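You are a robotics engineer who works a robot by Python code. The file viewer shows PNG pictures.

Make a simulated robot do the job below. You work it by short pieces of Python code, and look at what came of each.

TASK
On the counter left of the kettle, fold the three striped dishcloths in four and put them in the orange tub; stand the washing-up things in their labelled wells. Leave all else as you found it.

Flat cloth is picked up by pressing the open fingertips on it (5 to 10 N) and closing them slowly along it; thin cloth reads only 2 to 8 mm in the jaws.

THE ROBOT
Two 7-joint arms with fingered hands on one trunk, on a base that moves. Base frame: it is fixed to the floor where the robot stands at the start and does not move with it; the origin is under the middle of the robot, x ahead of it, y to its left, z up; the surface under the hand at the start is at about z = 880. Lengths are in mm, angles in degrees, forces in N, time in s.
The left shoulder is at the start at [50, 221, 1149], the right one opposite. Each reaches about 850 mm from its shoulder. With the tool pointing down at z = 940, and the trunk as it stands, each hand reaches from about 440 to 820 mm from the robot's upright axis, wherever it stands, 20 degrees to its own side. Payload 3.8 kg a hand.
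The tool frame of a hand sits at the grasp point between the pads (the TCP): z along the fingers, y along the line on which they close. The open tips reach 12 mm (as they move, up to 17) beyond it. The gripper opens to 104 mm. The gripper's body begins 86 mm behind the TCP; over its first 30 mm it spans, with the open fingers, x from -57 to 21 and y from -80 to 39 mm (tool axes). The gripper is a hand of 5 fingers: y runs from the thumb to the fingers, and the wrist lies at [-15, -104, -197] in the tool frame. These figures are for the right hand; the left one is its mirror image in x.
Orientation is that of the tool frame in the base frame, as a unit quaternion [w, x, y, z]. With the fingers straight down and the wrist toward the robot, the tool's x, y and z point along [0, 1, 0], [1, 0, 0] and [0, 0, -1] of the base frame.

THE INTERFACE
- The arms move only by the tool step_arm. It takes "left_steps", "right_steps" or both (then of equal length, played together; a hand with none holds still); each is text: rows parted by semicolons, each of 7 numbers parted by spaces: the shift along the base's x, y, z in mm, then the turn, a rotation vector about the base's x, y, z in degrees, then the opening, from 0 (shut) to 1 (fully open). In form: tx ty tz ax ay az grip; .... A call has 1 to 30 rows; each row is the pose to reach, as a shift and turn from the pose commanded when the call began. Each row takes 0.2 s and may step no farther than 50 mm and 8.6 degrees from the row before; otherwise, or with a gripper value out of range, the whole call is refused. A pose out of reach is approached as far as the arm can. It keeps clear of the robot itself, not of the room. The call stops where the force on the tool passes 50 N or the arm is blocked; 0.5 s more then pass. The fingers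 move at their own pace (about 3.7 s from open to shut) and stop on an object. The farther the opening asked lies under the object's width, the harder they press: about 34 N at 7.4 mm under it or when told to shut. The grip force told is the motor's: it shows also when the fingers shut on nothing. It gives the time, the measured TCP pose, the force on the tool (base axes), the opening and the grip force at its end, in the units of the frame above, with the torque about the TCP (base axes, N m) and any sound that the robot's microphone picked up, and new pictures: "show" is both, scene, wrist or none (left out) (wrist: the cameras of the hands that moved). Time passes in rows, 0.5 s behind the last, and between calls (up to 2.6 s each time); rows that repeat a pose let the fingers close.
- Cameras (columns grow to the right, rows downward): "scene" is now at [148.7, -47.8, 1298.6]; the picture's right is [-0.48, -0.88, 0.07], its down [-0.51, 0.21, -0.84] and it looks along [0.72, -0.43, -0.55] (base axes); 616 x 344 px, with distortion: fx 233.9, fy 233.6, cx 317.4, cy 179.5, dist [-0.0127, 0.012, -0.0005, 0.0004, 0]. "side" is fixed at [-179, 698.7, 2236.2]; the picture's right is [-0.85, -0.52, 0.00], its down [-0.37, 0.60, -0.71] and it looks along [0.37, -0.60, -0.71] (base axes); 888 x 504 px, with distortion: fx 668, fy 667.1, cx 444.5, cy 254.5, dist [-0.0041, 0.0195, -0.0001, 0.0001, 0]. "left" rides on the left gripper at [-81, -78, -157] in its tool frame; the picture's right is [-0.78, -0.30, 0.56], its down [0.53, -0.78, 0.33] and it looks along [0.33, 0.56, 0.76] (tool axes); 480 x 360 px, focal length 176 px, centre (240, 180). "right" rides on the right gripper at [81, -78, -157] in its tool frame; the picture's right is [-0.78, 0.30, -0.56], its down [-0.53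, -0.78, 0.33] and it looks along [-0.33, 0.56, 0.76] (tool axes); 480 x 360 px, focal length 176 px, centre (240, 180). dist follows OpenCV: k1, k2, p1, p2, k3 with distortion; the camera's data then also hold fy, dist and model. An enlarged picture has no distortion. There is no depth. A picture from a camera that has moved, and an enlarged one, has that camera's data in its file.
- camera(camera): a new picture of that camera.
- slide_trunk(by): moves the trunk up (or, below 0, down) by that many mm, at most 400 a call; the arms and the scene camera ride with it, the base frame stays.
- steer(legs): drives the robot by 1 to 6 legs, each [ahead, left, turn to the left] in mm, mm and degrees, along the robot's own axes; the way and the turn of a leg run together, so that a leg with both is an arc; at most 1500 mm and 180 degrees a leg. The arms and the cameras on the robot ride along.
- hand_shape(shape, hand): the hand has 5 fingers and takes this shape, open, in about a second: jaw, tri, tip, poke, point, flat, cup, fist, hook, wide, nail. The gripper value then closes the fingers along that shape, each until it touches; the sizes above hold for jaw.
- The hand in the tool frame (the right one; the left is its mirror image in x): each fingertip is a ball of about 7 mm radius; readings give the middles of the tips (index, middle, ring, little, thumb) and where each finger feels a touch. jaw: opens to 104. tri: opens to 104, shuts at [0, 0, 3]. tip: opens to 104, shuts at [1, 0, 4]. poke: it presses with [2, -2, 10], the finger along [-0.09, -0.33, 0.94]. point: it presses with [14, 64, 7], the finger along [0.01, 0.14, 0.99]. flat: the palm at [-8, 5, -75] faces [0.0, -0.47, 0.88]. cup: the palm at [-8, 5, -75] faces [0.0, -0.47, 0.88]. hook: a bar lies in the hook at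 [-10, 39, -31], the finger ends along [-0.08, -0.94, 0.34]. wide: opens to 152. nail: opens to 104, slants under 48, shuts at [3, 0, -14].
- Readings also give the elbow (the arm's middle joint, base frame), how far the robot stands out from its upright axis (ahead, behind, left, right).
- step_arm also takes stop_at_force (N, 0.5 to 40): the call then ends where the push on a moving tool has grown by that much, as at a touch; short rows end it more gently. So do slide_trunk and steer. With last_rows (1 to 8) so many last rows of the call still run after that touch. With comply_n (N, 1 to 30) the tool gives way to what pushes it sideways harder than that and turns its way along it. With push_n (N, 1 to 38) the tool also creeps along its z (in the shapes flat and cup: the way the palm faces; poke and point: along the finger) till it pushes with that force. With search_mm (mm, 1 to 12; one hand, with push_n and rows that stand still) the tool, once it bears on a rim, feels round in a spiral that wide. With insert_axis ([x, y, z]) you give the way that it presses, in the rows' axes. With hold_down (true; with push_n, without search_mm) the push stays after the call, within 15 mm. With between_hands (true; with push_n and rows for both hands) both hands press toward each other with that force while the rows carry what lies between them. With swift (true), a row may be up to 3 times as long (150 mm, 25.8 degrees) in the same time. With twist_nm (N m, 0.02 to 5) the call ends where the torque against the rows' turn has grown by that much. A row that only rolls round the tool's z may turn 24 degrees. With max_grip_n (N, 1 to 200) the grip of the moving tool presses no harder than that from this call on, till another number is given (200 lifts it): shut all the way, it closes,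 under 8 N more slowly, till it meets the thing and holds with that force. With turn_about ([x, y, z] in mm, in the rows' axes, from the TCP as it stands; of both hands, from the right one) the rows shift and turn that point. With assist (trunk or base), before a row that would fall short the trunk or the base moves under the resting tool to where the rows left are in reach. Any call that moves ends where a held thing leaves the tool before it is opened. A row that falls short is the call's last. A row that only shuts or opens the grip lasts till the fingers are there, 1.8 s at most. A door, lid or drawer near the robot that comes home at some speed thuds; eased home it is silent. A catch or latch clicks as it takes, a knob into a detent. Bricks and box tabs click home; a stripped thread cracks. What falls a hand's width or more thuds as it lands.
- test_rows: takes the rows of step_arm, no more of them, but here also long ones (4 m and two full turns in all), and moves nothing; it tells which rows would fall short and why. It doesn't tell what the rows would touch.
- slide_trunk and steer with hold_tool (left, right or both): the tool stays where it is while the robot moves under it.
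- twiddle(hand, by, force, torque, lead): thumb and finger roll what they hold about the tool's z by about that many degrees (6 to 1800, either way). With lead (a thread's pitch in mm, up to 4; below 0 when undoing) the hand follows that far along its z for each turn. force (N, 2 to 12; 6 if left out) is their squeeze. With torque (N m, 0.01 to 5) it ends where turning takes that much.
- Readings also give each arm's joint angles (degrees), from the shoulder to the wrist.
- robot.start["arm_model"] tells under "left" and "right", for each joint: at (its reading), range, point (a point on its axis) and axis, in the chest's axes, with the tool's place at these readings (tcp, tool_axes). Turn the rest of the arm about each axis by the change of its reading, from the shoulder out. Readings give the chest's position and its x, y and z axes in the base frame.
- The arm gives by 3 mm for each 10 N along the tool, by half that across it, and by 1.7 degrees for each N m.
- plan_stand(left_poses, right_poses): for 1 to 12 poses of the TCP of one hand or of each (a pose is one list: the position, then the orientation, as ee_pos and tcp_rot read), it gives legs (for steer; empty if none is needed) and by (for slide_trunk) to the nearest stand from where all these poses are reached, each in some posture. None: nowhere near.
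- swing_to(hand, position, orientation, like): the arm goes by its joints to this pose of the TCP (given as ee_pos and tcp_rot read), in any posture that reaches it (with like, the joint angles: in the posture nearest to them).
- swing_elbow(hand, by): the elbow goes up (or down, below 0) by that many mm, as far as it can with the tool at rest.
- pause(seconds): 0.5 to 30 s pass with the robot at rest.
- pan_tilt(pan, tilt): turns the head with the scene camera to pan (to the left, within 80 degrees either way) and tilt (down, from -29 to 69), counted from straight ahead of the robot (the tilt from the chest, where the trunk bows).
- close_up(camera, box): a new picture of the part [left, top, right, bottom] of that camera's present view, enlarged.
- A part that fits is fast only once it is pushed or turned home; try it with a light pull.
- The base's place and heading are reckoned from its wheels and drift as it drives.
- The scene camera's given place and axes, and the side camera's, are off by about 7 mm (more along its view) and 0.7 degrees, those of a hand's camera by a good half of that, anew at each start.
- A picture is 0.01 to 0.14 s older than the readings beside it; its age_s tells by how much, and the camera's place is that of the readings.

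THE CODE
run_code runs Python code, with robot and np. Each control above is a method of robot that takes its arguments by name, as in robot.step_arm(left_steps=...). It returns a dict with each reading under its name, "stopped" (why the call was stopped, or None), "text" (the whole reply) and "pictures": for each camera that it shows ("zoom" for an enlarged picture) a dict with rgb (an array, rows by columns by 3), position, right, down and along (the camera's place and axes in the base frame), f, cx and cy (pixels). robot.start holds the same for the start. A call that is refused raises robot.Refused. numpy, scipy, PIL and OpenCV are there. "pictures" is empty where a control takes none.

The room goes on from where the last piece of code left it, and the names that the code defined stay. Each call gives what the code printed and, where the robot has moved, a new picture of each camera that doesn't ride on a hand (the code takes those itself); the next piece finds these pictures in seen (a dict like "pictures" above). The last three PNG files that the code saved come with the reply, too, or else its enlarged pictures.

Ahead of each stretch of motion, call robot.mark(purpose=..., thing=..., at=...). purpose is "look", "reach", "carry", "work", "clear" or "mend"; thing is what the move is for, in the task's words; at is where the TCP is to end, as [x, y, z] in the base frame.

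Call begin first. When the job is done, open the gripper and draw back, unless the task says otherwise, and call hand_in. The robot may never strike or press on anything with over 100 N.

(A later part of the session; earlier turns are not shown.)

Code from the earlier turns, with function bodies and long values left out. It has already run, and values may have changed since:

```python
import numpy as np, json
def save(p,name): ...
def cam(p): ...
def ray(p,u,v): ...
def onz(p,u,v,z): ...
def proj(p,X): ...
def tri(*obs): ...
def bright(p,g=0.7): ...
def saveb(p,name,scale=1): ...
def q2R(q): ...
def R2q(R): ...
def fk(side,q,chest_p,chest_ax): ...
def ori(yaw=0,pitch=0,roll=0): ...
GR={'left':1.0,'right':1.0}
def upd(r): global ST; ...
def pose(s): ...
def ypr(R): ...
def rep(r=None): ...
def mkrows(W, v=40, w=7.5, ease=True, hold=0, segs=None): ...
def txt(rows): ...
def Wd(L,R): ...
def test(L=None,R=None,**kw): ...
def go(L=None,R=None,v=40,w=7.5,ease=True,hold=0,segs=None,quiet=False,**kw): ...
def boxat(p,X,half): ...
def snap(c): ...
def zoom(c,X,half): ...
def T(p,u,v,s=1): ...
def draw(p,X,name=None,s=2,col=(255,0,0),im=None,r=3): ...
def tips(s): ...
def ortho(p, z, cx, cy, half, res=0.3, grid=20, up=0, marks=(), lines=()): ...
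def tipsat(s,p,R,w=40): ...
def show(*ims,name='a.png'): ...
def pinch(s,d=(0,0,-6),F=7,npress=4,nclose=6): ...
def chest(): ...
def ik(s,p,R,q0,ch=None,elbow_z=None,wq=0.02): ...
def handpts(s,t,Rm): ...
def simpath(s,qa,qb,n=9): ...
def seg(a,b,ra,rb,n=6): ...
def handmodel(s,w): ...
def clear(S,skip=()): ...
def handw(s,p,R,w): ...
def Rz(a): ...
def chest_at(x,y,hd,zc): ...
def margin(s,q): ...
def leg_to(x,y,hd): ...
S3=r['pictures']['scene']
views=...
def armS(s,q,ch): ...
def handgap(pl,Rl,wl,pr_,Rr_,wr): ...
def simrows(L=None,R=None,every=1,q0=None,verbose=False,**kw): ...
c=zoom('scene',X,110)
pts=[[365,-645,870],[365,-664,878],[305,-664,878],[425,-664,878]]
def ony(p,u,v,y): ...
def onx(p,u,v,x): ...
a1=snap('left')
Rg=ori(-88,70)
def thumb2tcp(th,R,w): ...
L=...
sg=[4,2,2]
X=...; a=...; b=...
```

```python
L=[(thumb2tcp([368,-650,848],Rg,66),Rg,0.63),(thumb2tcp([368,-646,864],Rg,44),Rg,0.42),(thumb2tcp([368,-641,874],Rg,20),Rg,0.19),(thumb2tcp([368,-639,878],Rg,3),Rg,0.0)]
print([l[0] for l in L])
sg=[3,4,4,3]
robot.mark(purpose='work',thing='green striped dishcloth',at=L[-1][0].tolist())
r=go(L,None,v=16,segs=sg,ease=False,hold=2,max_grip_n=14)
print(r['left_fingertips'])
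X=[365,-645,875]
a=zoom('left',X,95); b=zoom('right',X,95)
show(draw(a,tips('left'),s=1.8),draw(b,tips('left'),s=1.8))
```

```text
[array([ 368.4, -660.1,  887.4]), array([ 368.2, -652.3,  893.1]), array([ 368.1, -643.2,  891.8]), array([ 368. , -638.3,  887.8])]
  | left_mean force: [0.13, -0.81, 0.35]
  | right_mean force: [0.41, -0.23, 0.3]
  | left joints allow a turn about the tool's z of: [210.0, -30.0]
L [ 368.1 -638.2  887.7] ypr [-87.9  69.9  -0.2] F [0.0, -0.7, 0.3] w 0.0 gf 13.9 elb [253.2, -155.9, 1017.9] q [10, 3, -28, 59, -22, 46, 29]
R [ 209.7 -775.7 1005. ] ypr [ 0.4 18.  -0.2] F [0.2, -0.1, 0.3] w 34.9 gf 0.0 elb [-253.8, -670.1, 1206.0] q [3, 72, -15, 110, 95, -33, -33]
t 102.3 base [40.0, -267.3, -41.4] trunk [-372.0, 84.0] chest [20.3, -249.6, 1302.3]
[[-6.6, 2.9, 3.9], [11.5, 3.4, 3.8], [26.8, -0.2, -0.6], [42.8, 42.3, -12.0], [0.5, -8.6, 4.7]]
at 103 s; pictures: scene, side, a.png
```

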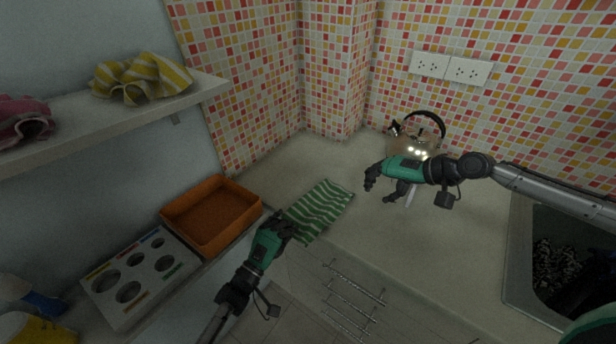

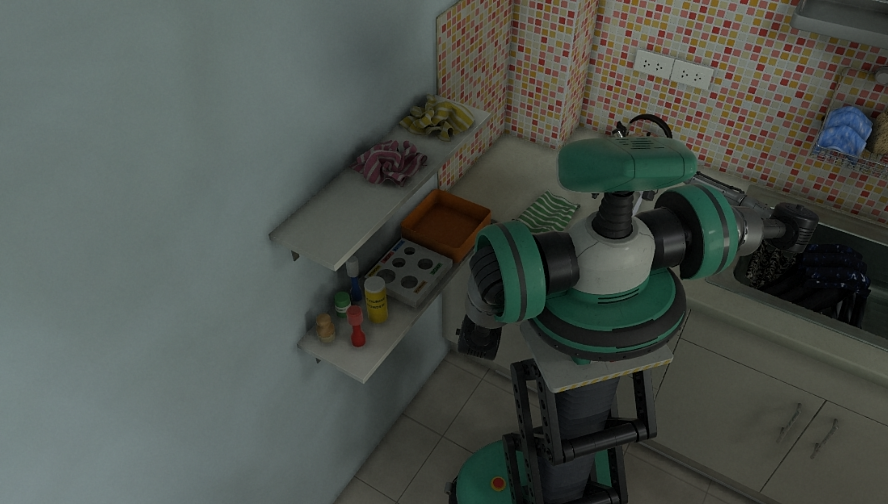

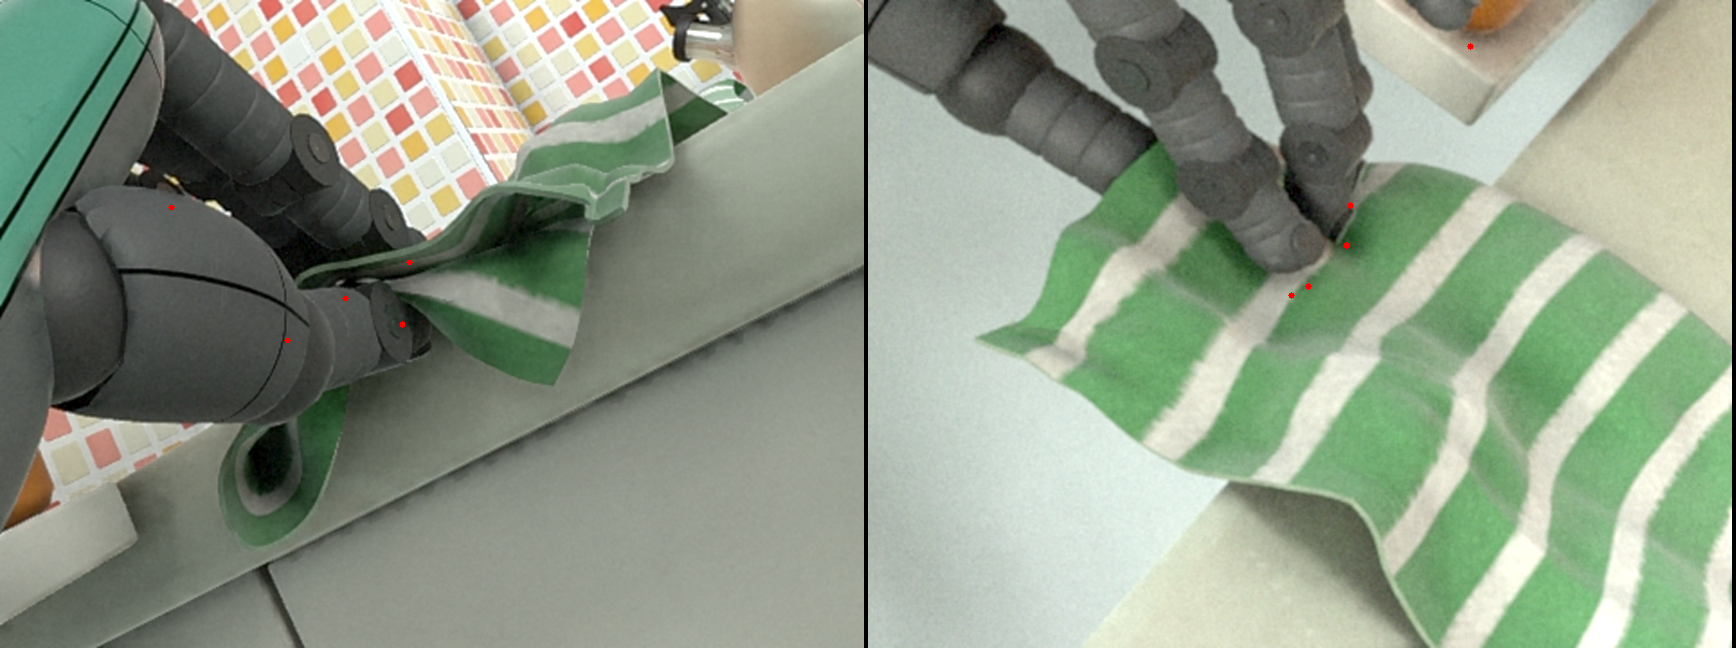

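```python
x0=366
L=[([x0,-605,925],ori(-88,58),0),([x0,-575,972],ori(-88,42),0),([x0,-610,1000],ori(-88,25),0),([x0,-660,990],ori(-88,10),0)]
res=simrows(L,None,v=20,every=1,verbose=True); test(L,None,v=20)
```

```text
0 [ 368. -632.  894.] [  9.   6. -29.  65. -23.  42.  31.] [ 253. -140. 1015.] 0
1 [ 367. -621.  905.] [  6.  10. -31.  75. -24.  33.  35.] [ 257. -114. 1015.] 0
2 [ 366. -609.  920.] [  5.  17. -35.  85. -25.  23.  40.] [ 273.  -85. 1019.] 0
3 [ 366. -597.  935.] [  6.  25. -39.  95. -24.  13.  46.] [ 301.  -61. 1032.] 0
4 [ 366. -583.  953.] [ 11.  34. -46. 103. -20.   2.  50.] [ 339.  -42. 1055.] 0
5 [ 366. -575.  969.] [ 20.  42. -55. 110. -12.  -9.  52.] [ 382.  -38. 1086.] 0
6 [ 366. -581.  984.] [ 34.  45. -66. 113.   1. -19.  49.] [ 420.  -55. 1120.] 0
7 [ 366. -599.  997.] [ 48.  43. -74. 112.  18. -28.  43.] [ 445.  -91. 1148.] 0
8 [ 366. -617. 1000.] [ 56.  38. -78. 108.  29. -35.  38.] [ 455. -126. 1165.] 0
9 [ 366. -635.  999.] [ 61.  33. -80. 103.  38. -40.  33.] [ 456. -159. 1176.] 0
10 [ 366. -651.  994.] [ 64.  28. -81.  97.  44. -44.  30.] [ 453. -187. 1183.] 0
11 [ 366. -660.  990.] [ 65.  25. -81.  93.  47. -45.  28.] [ 449. -202. 1186.] 0
11 [ 366. -660.  990.] [ 65.  25. -81.  93.  47. -45.  28.] [ 449. -202. 1186.] 0
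left arm [('ushelf', (20, 10)), ('lshelf', (51, 0))] hand [('counter', (25, 0, 36)), ('lshelf', (54, 0, 64)), ('tubF', (55, 0, 57))] mrg 29 elb [ 449. -202. 1186.]
12 rows: every row is in reach
at 103 s; pictures: scene, side
```

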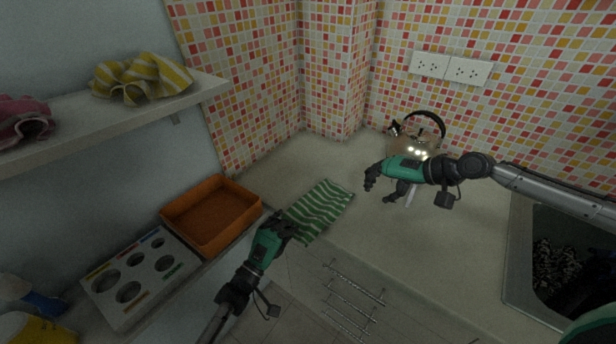

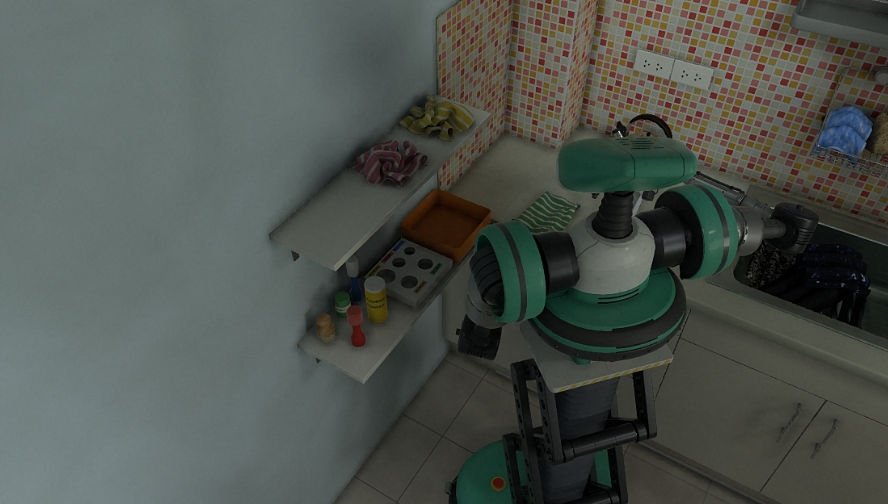

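```python
x0=348
L=[([360,-607,922],ori(-87,58),0),([x0,-580,970],ori(-85,42),0),([x0,-615,998],ori(-85,25),0),([x0,-662,985],ori(-86,10),0)]
res=simrows(L,None,v=20,every=1)
if test(L,None,v=20) and res['left'][0]>25:
    robot.mark(purpose='work',thing='green striped dishcloth',at=[x0,-662,985])
    r=go(L,None,v=20)
    views([355,-690,915],hs=150,hh=150)
    show(ortho(c,883,350,-700,120,res=0.38,up=-90),ortho(a,883,350,-700,120,res=0.38,up=-90),ortho(b,883,350,-700,120,res=0.38,up=-90),name='c.png')
```

```text
left arm [('lshelf', (52, 0)), ('tubF', (63, 0))] hand [('counter', (26, 0, 36)), ('lshelf', (55, 0, 64)), ('tubF', (57, 0, 57))] mrg 29 elb [ 421. -203. 1138.]
11 rows: every row is in reach
  | left joints allow a turn about the tool's z of: [110.0, -140.0]
L [ 347.8 -662.8  984.3] ypr [-85.9  10.    0.1] F [0.2, 0.0, -0.1] w 0.0 gf 14.3 elb [440.0, -207.1, 1170.1] q [62, 23, -79, 94, 40, -49, 33]
R [ 209.6 -776.  1004.9] ypr [ 0.5 18.  -0.3] F [0.2, -0.2, 0.2] w 34.9 gf 0.0 elb [-253.8, -670.1, 1206.0] q [3, 72, -15, 111, 95, -33, -33]
t 105.1 base [40.0, -267.3, -41.4] trunk [-372.0, 84.0] chest [20.3, -250.2, 1301.8]
at 105 s; pictures: scene, side, a.png, b.png, c.png
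```

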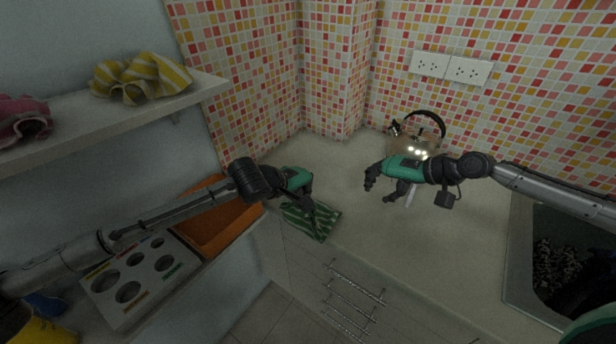

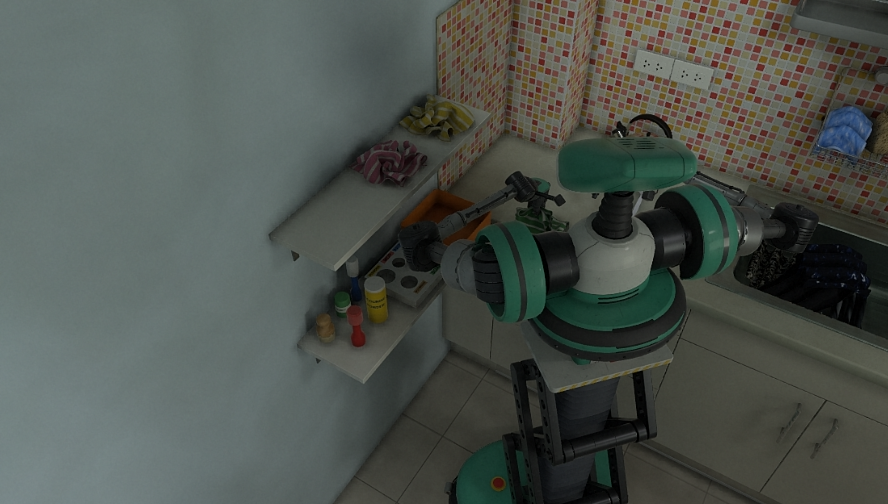

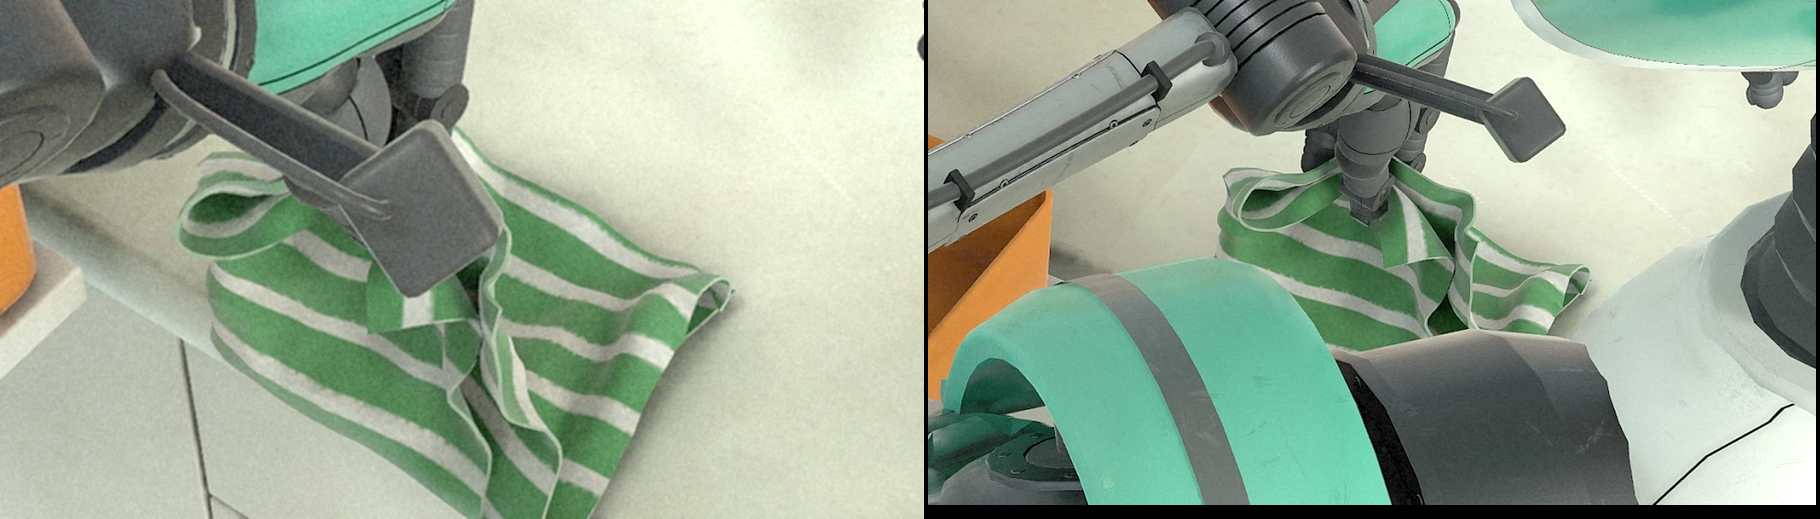

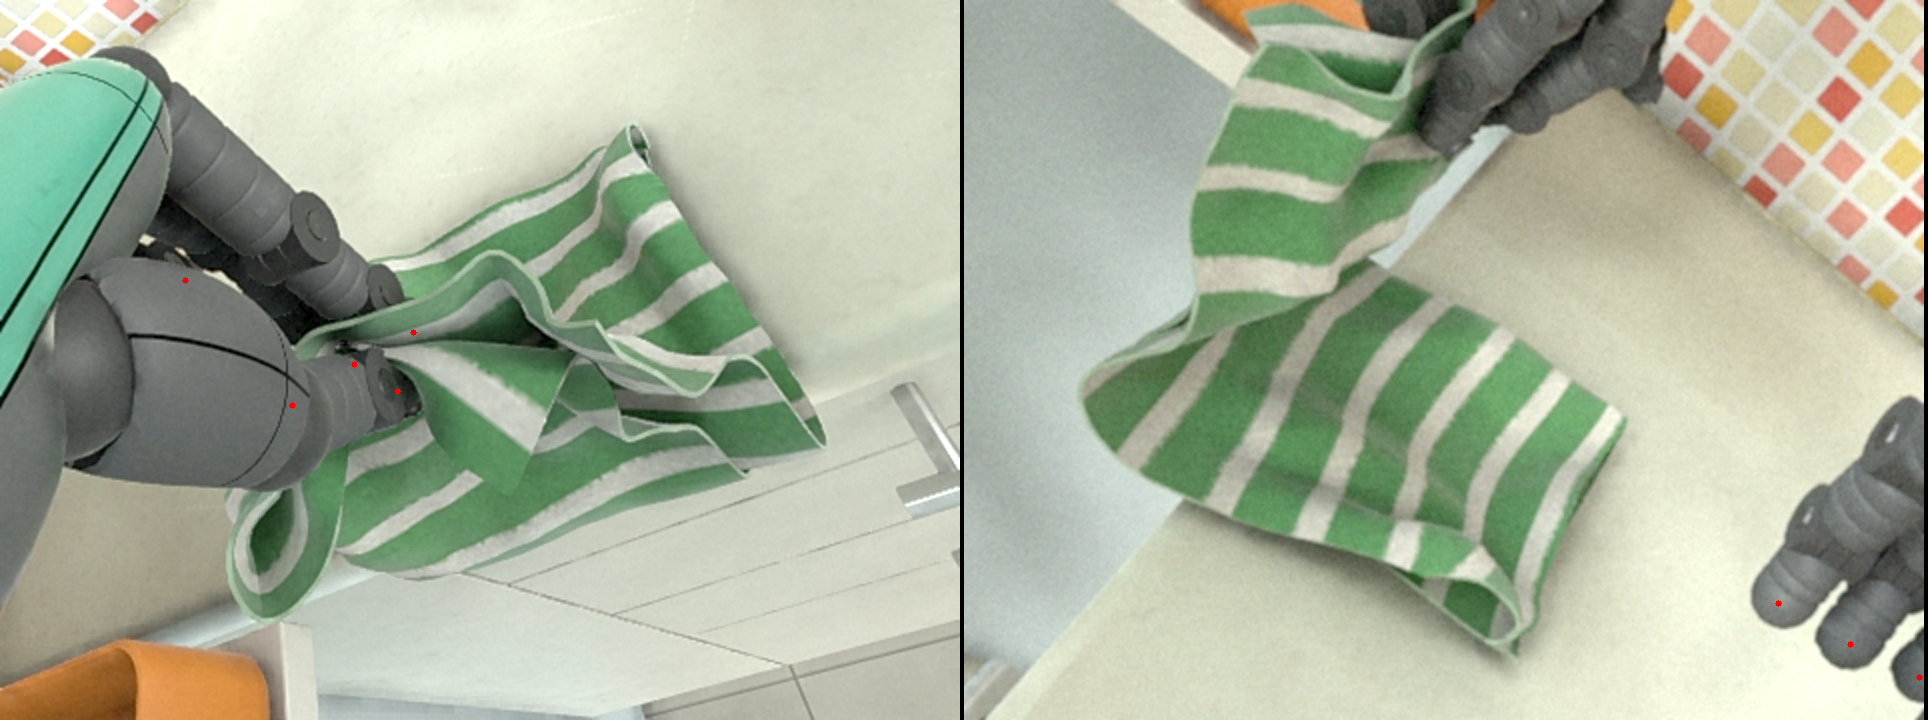

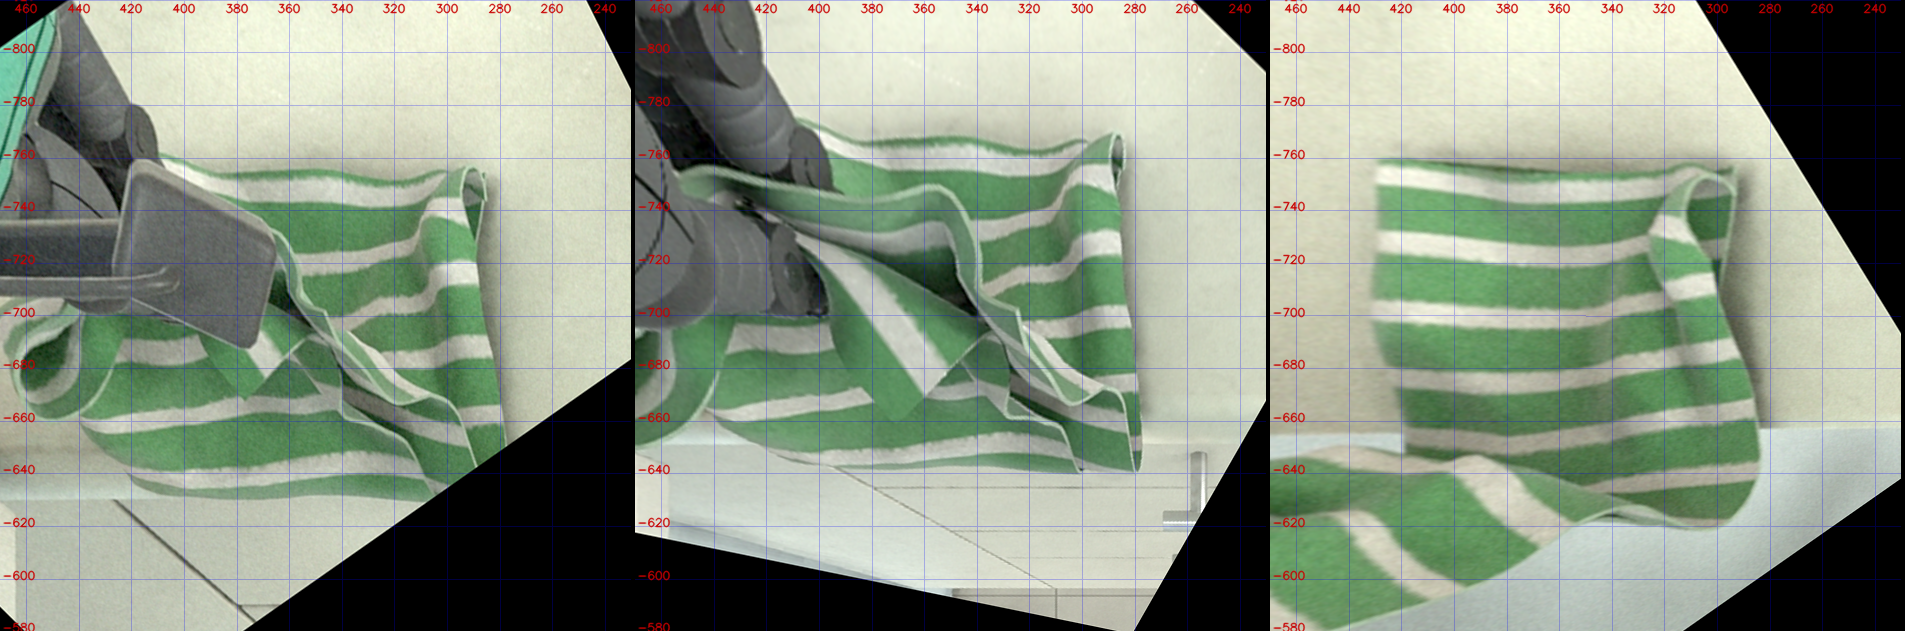

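```python
L=[([x0,-700,966],ori(-87,3),0),([x0,-731,938],ori(-88,-3),0),([x0,-744,912],ori(-88,-5),0)]
res=simrows(L,None,v=16,every=1)
if test(L,None,v=16) and res['left'][0]>15:
    robot.mark(purpose='work',thing='green striped dishcloth',at=[x0,-744,912])
    r=go(L,None,v=16)
    views([350,-710,900],hs=150,hh=130)
    show(ortho(c,888,350,-700,120,res=0.38,up=-90),ortho(a,888,350,-700,120,res=0.38,up=-90),ortho(b,888,350,-700,120,res=0.38,up=-90),name='c.png')
```

```text
left arm [('ushelf', (39, 0)), ('powder', (128, 0))] hand [('counter', (21, 8, 9)), ('tubF', (103, 0, 27)), ('tubR', (103, 0, 27))] mrg 15 elb [ 344. -335. 1185.]
9 rows: every row is in reach
  | left joints allow a turn about the tool's z of: [20.0, -50.0]
L [ 348.3 -742.9  912.6] ypr [-88.3  -4.8   0.2] F [0.0, 0.2, -0.1] w 0.0 gf 14.0 elb [350.0, -334.0, 1192.0] q [68, -8, -85, 43, 64, -47, 6]
R [ 209.7 -775.9 1004.8] ypr [ 0.4 18.  -0.2] F [0.1, 0.0, 0.1] w 34.9 gf 0.0 elb [-253.2, -670.2, 1206.0] q [3, 72, -15, 110, 95, -33, -33]
t 107.2 base [40.0, -267.3, -41.4] trunk [-372.0, 84.0] chest [20.0, -249.9, 1302.9]
at 107 s; pictures: scene, side, a.png, b.png, c.png
```

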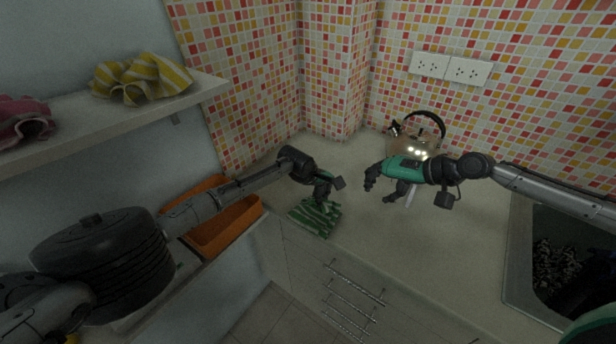

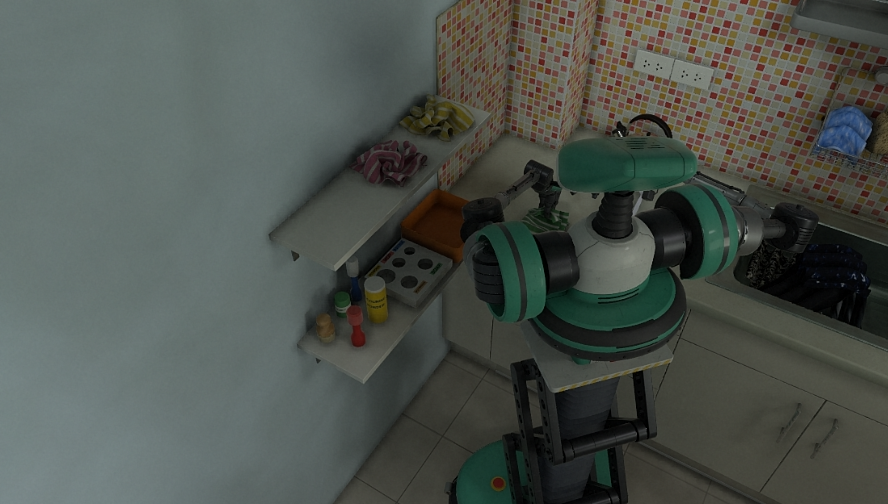

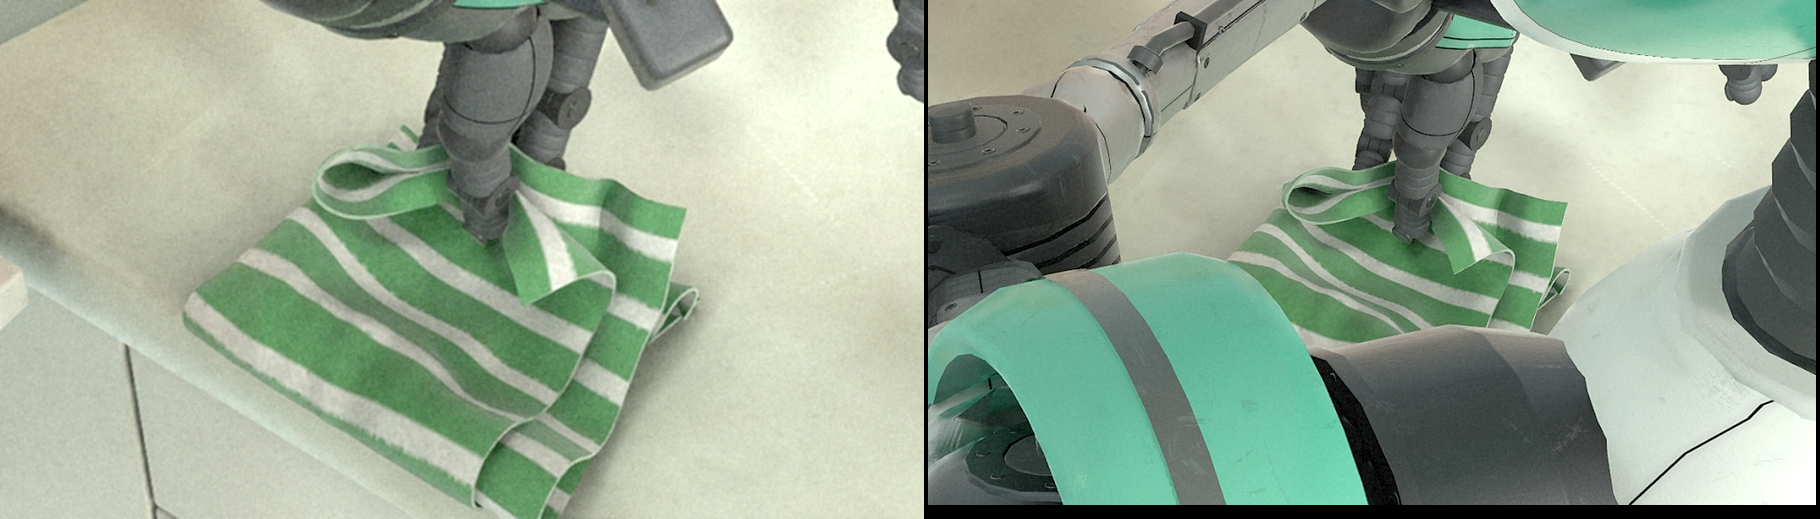

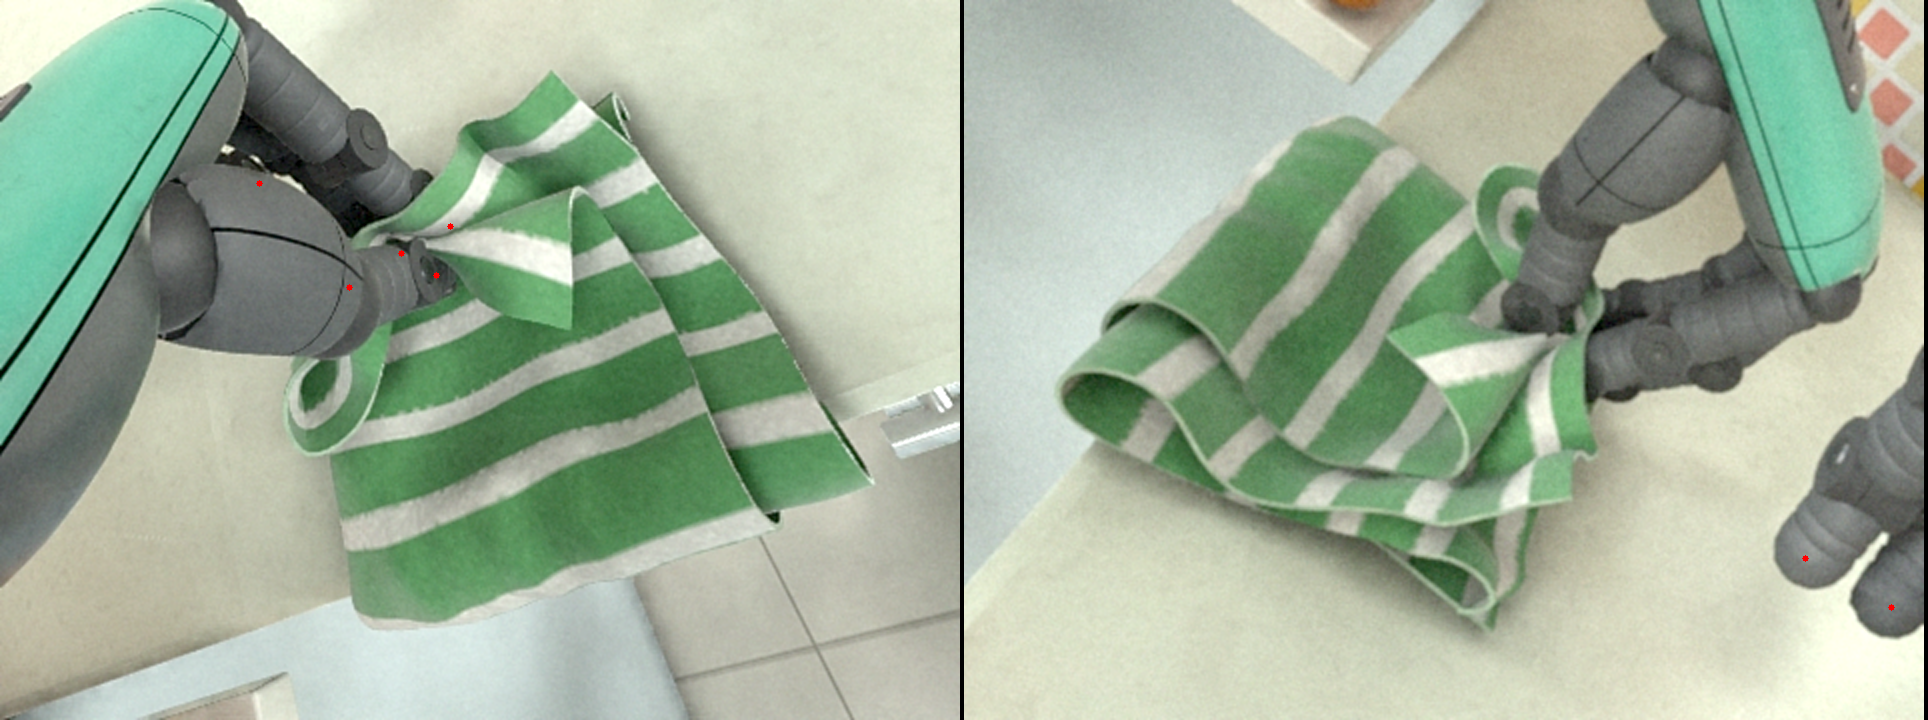

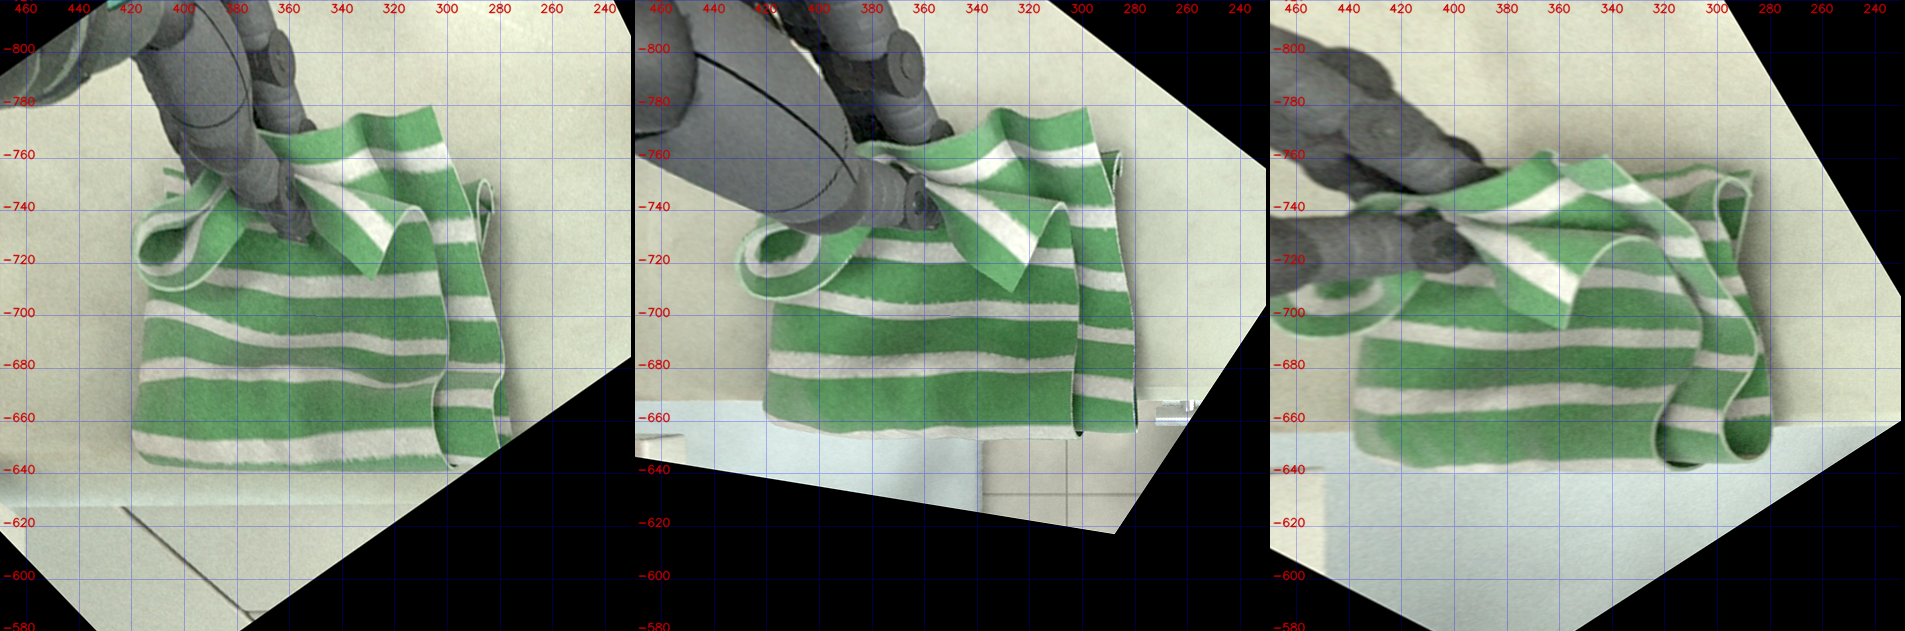

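```python
th=tips('left')[4]; print(th)
Ra=ori(-88,4)
L=[(thumb2tcp(th+[0,0,-1],ori(-88,0),14),ori(-88,0),0.14),(thumb2tcp(th+[0,-2,-3],ori(-88,6),32),ori(-88,6),0.31)]
print(L[-1][0])
if test(L,None,v=16,segs=[3,3]):
    robot.mark(purpose='clear',thing='green striped dishcloth',at=L[-1][0].tolist())
    r=go(L,None,v=16,segs=[3,3],ease=False)
    views([350,-720,900],hs=130,hh=120)
```

```text
[ 348.8 -733.4  909.5]
[ 349.6 -758.3  912.9]
7 rows: every row is in reach
  | left joints allow a turn about the tool's z of: [0.0, -60.0]
L [ 349.7 -758.3  913.1] ypr [-88.    5.8  -0.1] F [-0.1, 0.1, -0.1] w 30.4 gf 0.0 elb [366.1, -314.0, 1177.0] q [65, -2, -85, 51, 57, -36, 13]
R [ 209.8 -775.7 1005. ] ypr [ 0.4 18.  -0.2] F [0.4, 0.0, 0.0] w 34.9 gf 0.1 elb [-253.2, -670.2, 1206.0] q [3, 72, -15, 110, 95, -33, -33]
t 108.9 base [40.0, -267.3, -41.4] trunk [-372.0, 84.0] chest [20.1, -249.8, 1302.9]
at 109 s; pictures: scene, side, a.png, b.png
```

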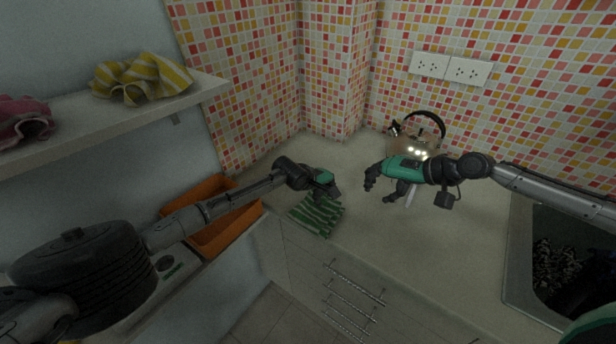

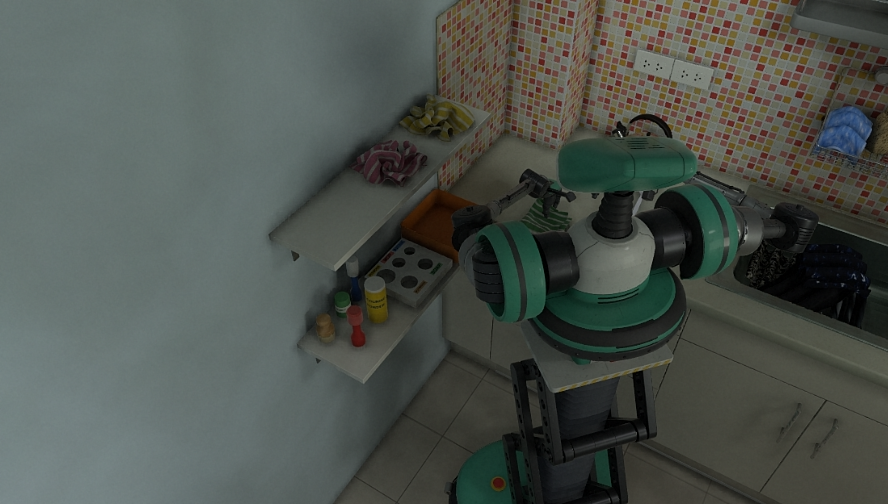

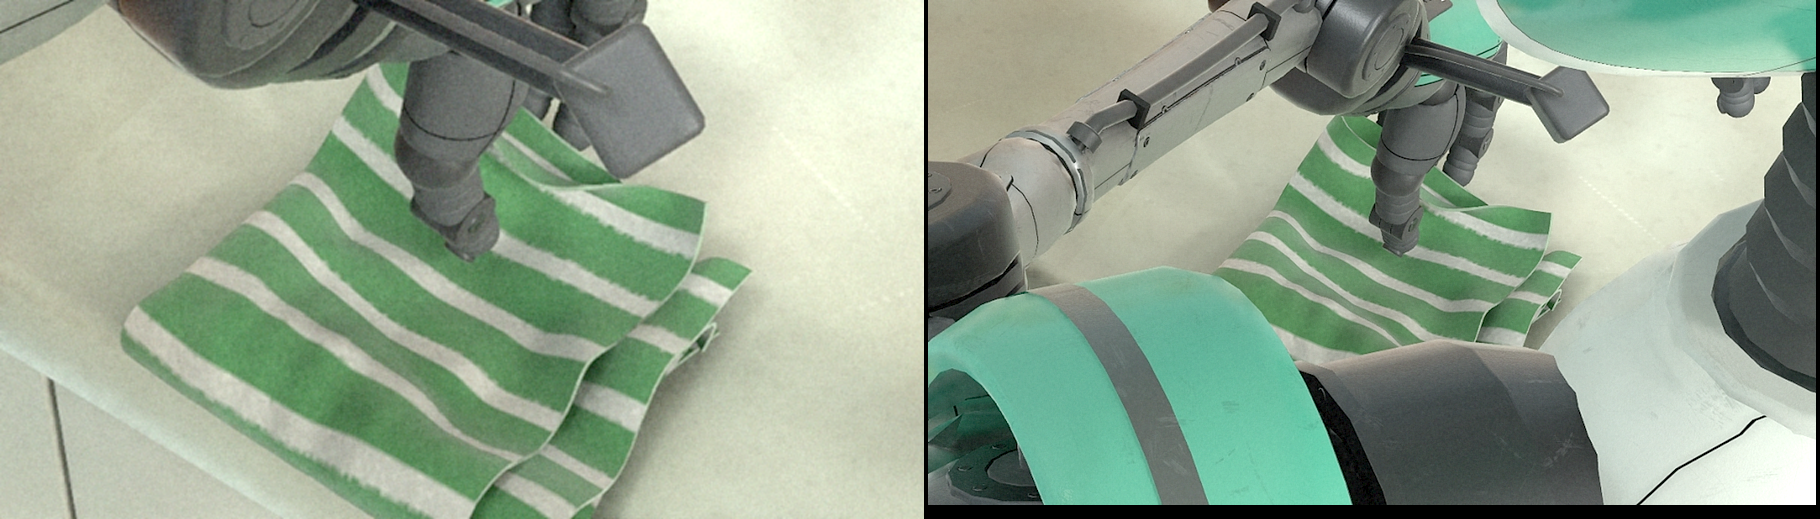

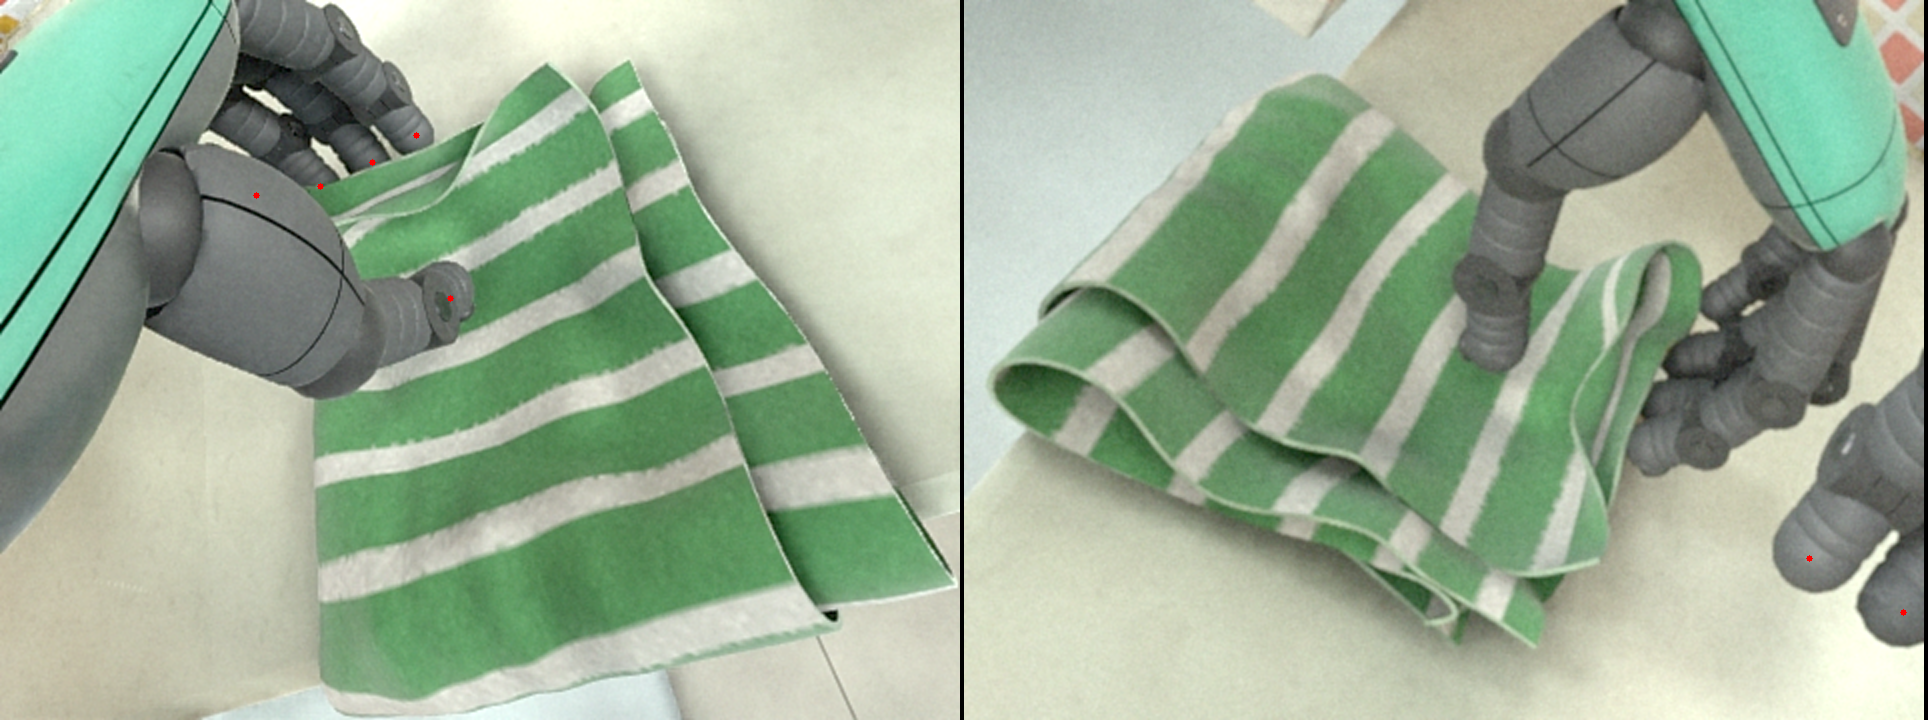

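```python
Rp=ori(-88,26)
L=[(thumb2tcp([348,-733,914],ori(-88,16),38),ori(-88,16),0.37),(thumb2tcp([348,-722,908],Rp,42),Rp,0.41),(thumb2tcp([348,-718,898],Rp,42),Rp,0.41)]
res=simrows(L,None,v=14)
if test(L,None,v=14):
    robot.mark(purpose='work',thing='green striped dishcloth',at=(L[-1][0]+[0,22,-6]).tolist())
    r=go(L,None,v=14,quiet=True)
    g=GR['left']
    r=robot.step_arm(left_steps=txt([[0,y,-1,0,0,0,g] for y in (0,0,0,3,9,15,20,22)]),push_n=5); rep(r); print(tips('left')[4])
    views([350,-690,890],hs=130,hh=120)
    show(ortho(c,888,350,-700,120,res=0.38,up=-90),ortho(a,888,350,-700,120,res=0.38,up=-90),ortho(b,888,350,-700,120,res=0.38,up=-90),name='c.png')
```

```text
left arm [('ushelf', (90, 0)), ('tubF', (115, 4))] hand [('counter', (13, 4, 36)), ('tubF', (104, 4, 62)), ('tubR', (104, 4, 62))] mrg 23 elb [ 378. -239. 1113.]
5 rows: every row is in reach
  | left joints allow a turn about the tool's z of: [70.0, -50.0]
L [ 347.9 -727.1  903. ] ypr [-87.8  26.2  -0.4] F [0.2, -1.7, 6.0] w 41.3 gf 0.0 elb [384.2, -226.0, 1109.0] q [48, 13, -76, 72, 20, -20, 33]
R [ 209.4 -775.5 1005.1] ypr [ 0.5 18.  -0.3] F [0.3, 0.1, 0.0] w 34.9 gf 0.1 elb [-253.2, -670.2, 1206.0] q [3, 72, -15, 110, 95, -33, -33]
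t 112.4 base [40.0, -267.3, -41.4] trunk [-372.0, 84.0] chest [19.7, -249.4, 1302.9]
[ 347.6 -705.1  890.2]
at 112 s; pictures: scene, side, a.png, b.png, c.png
```

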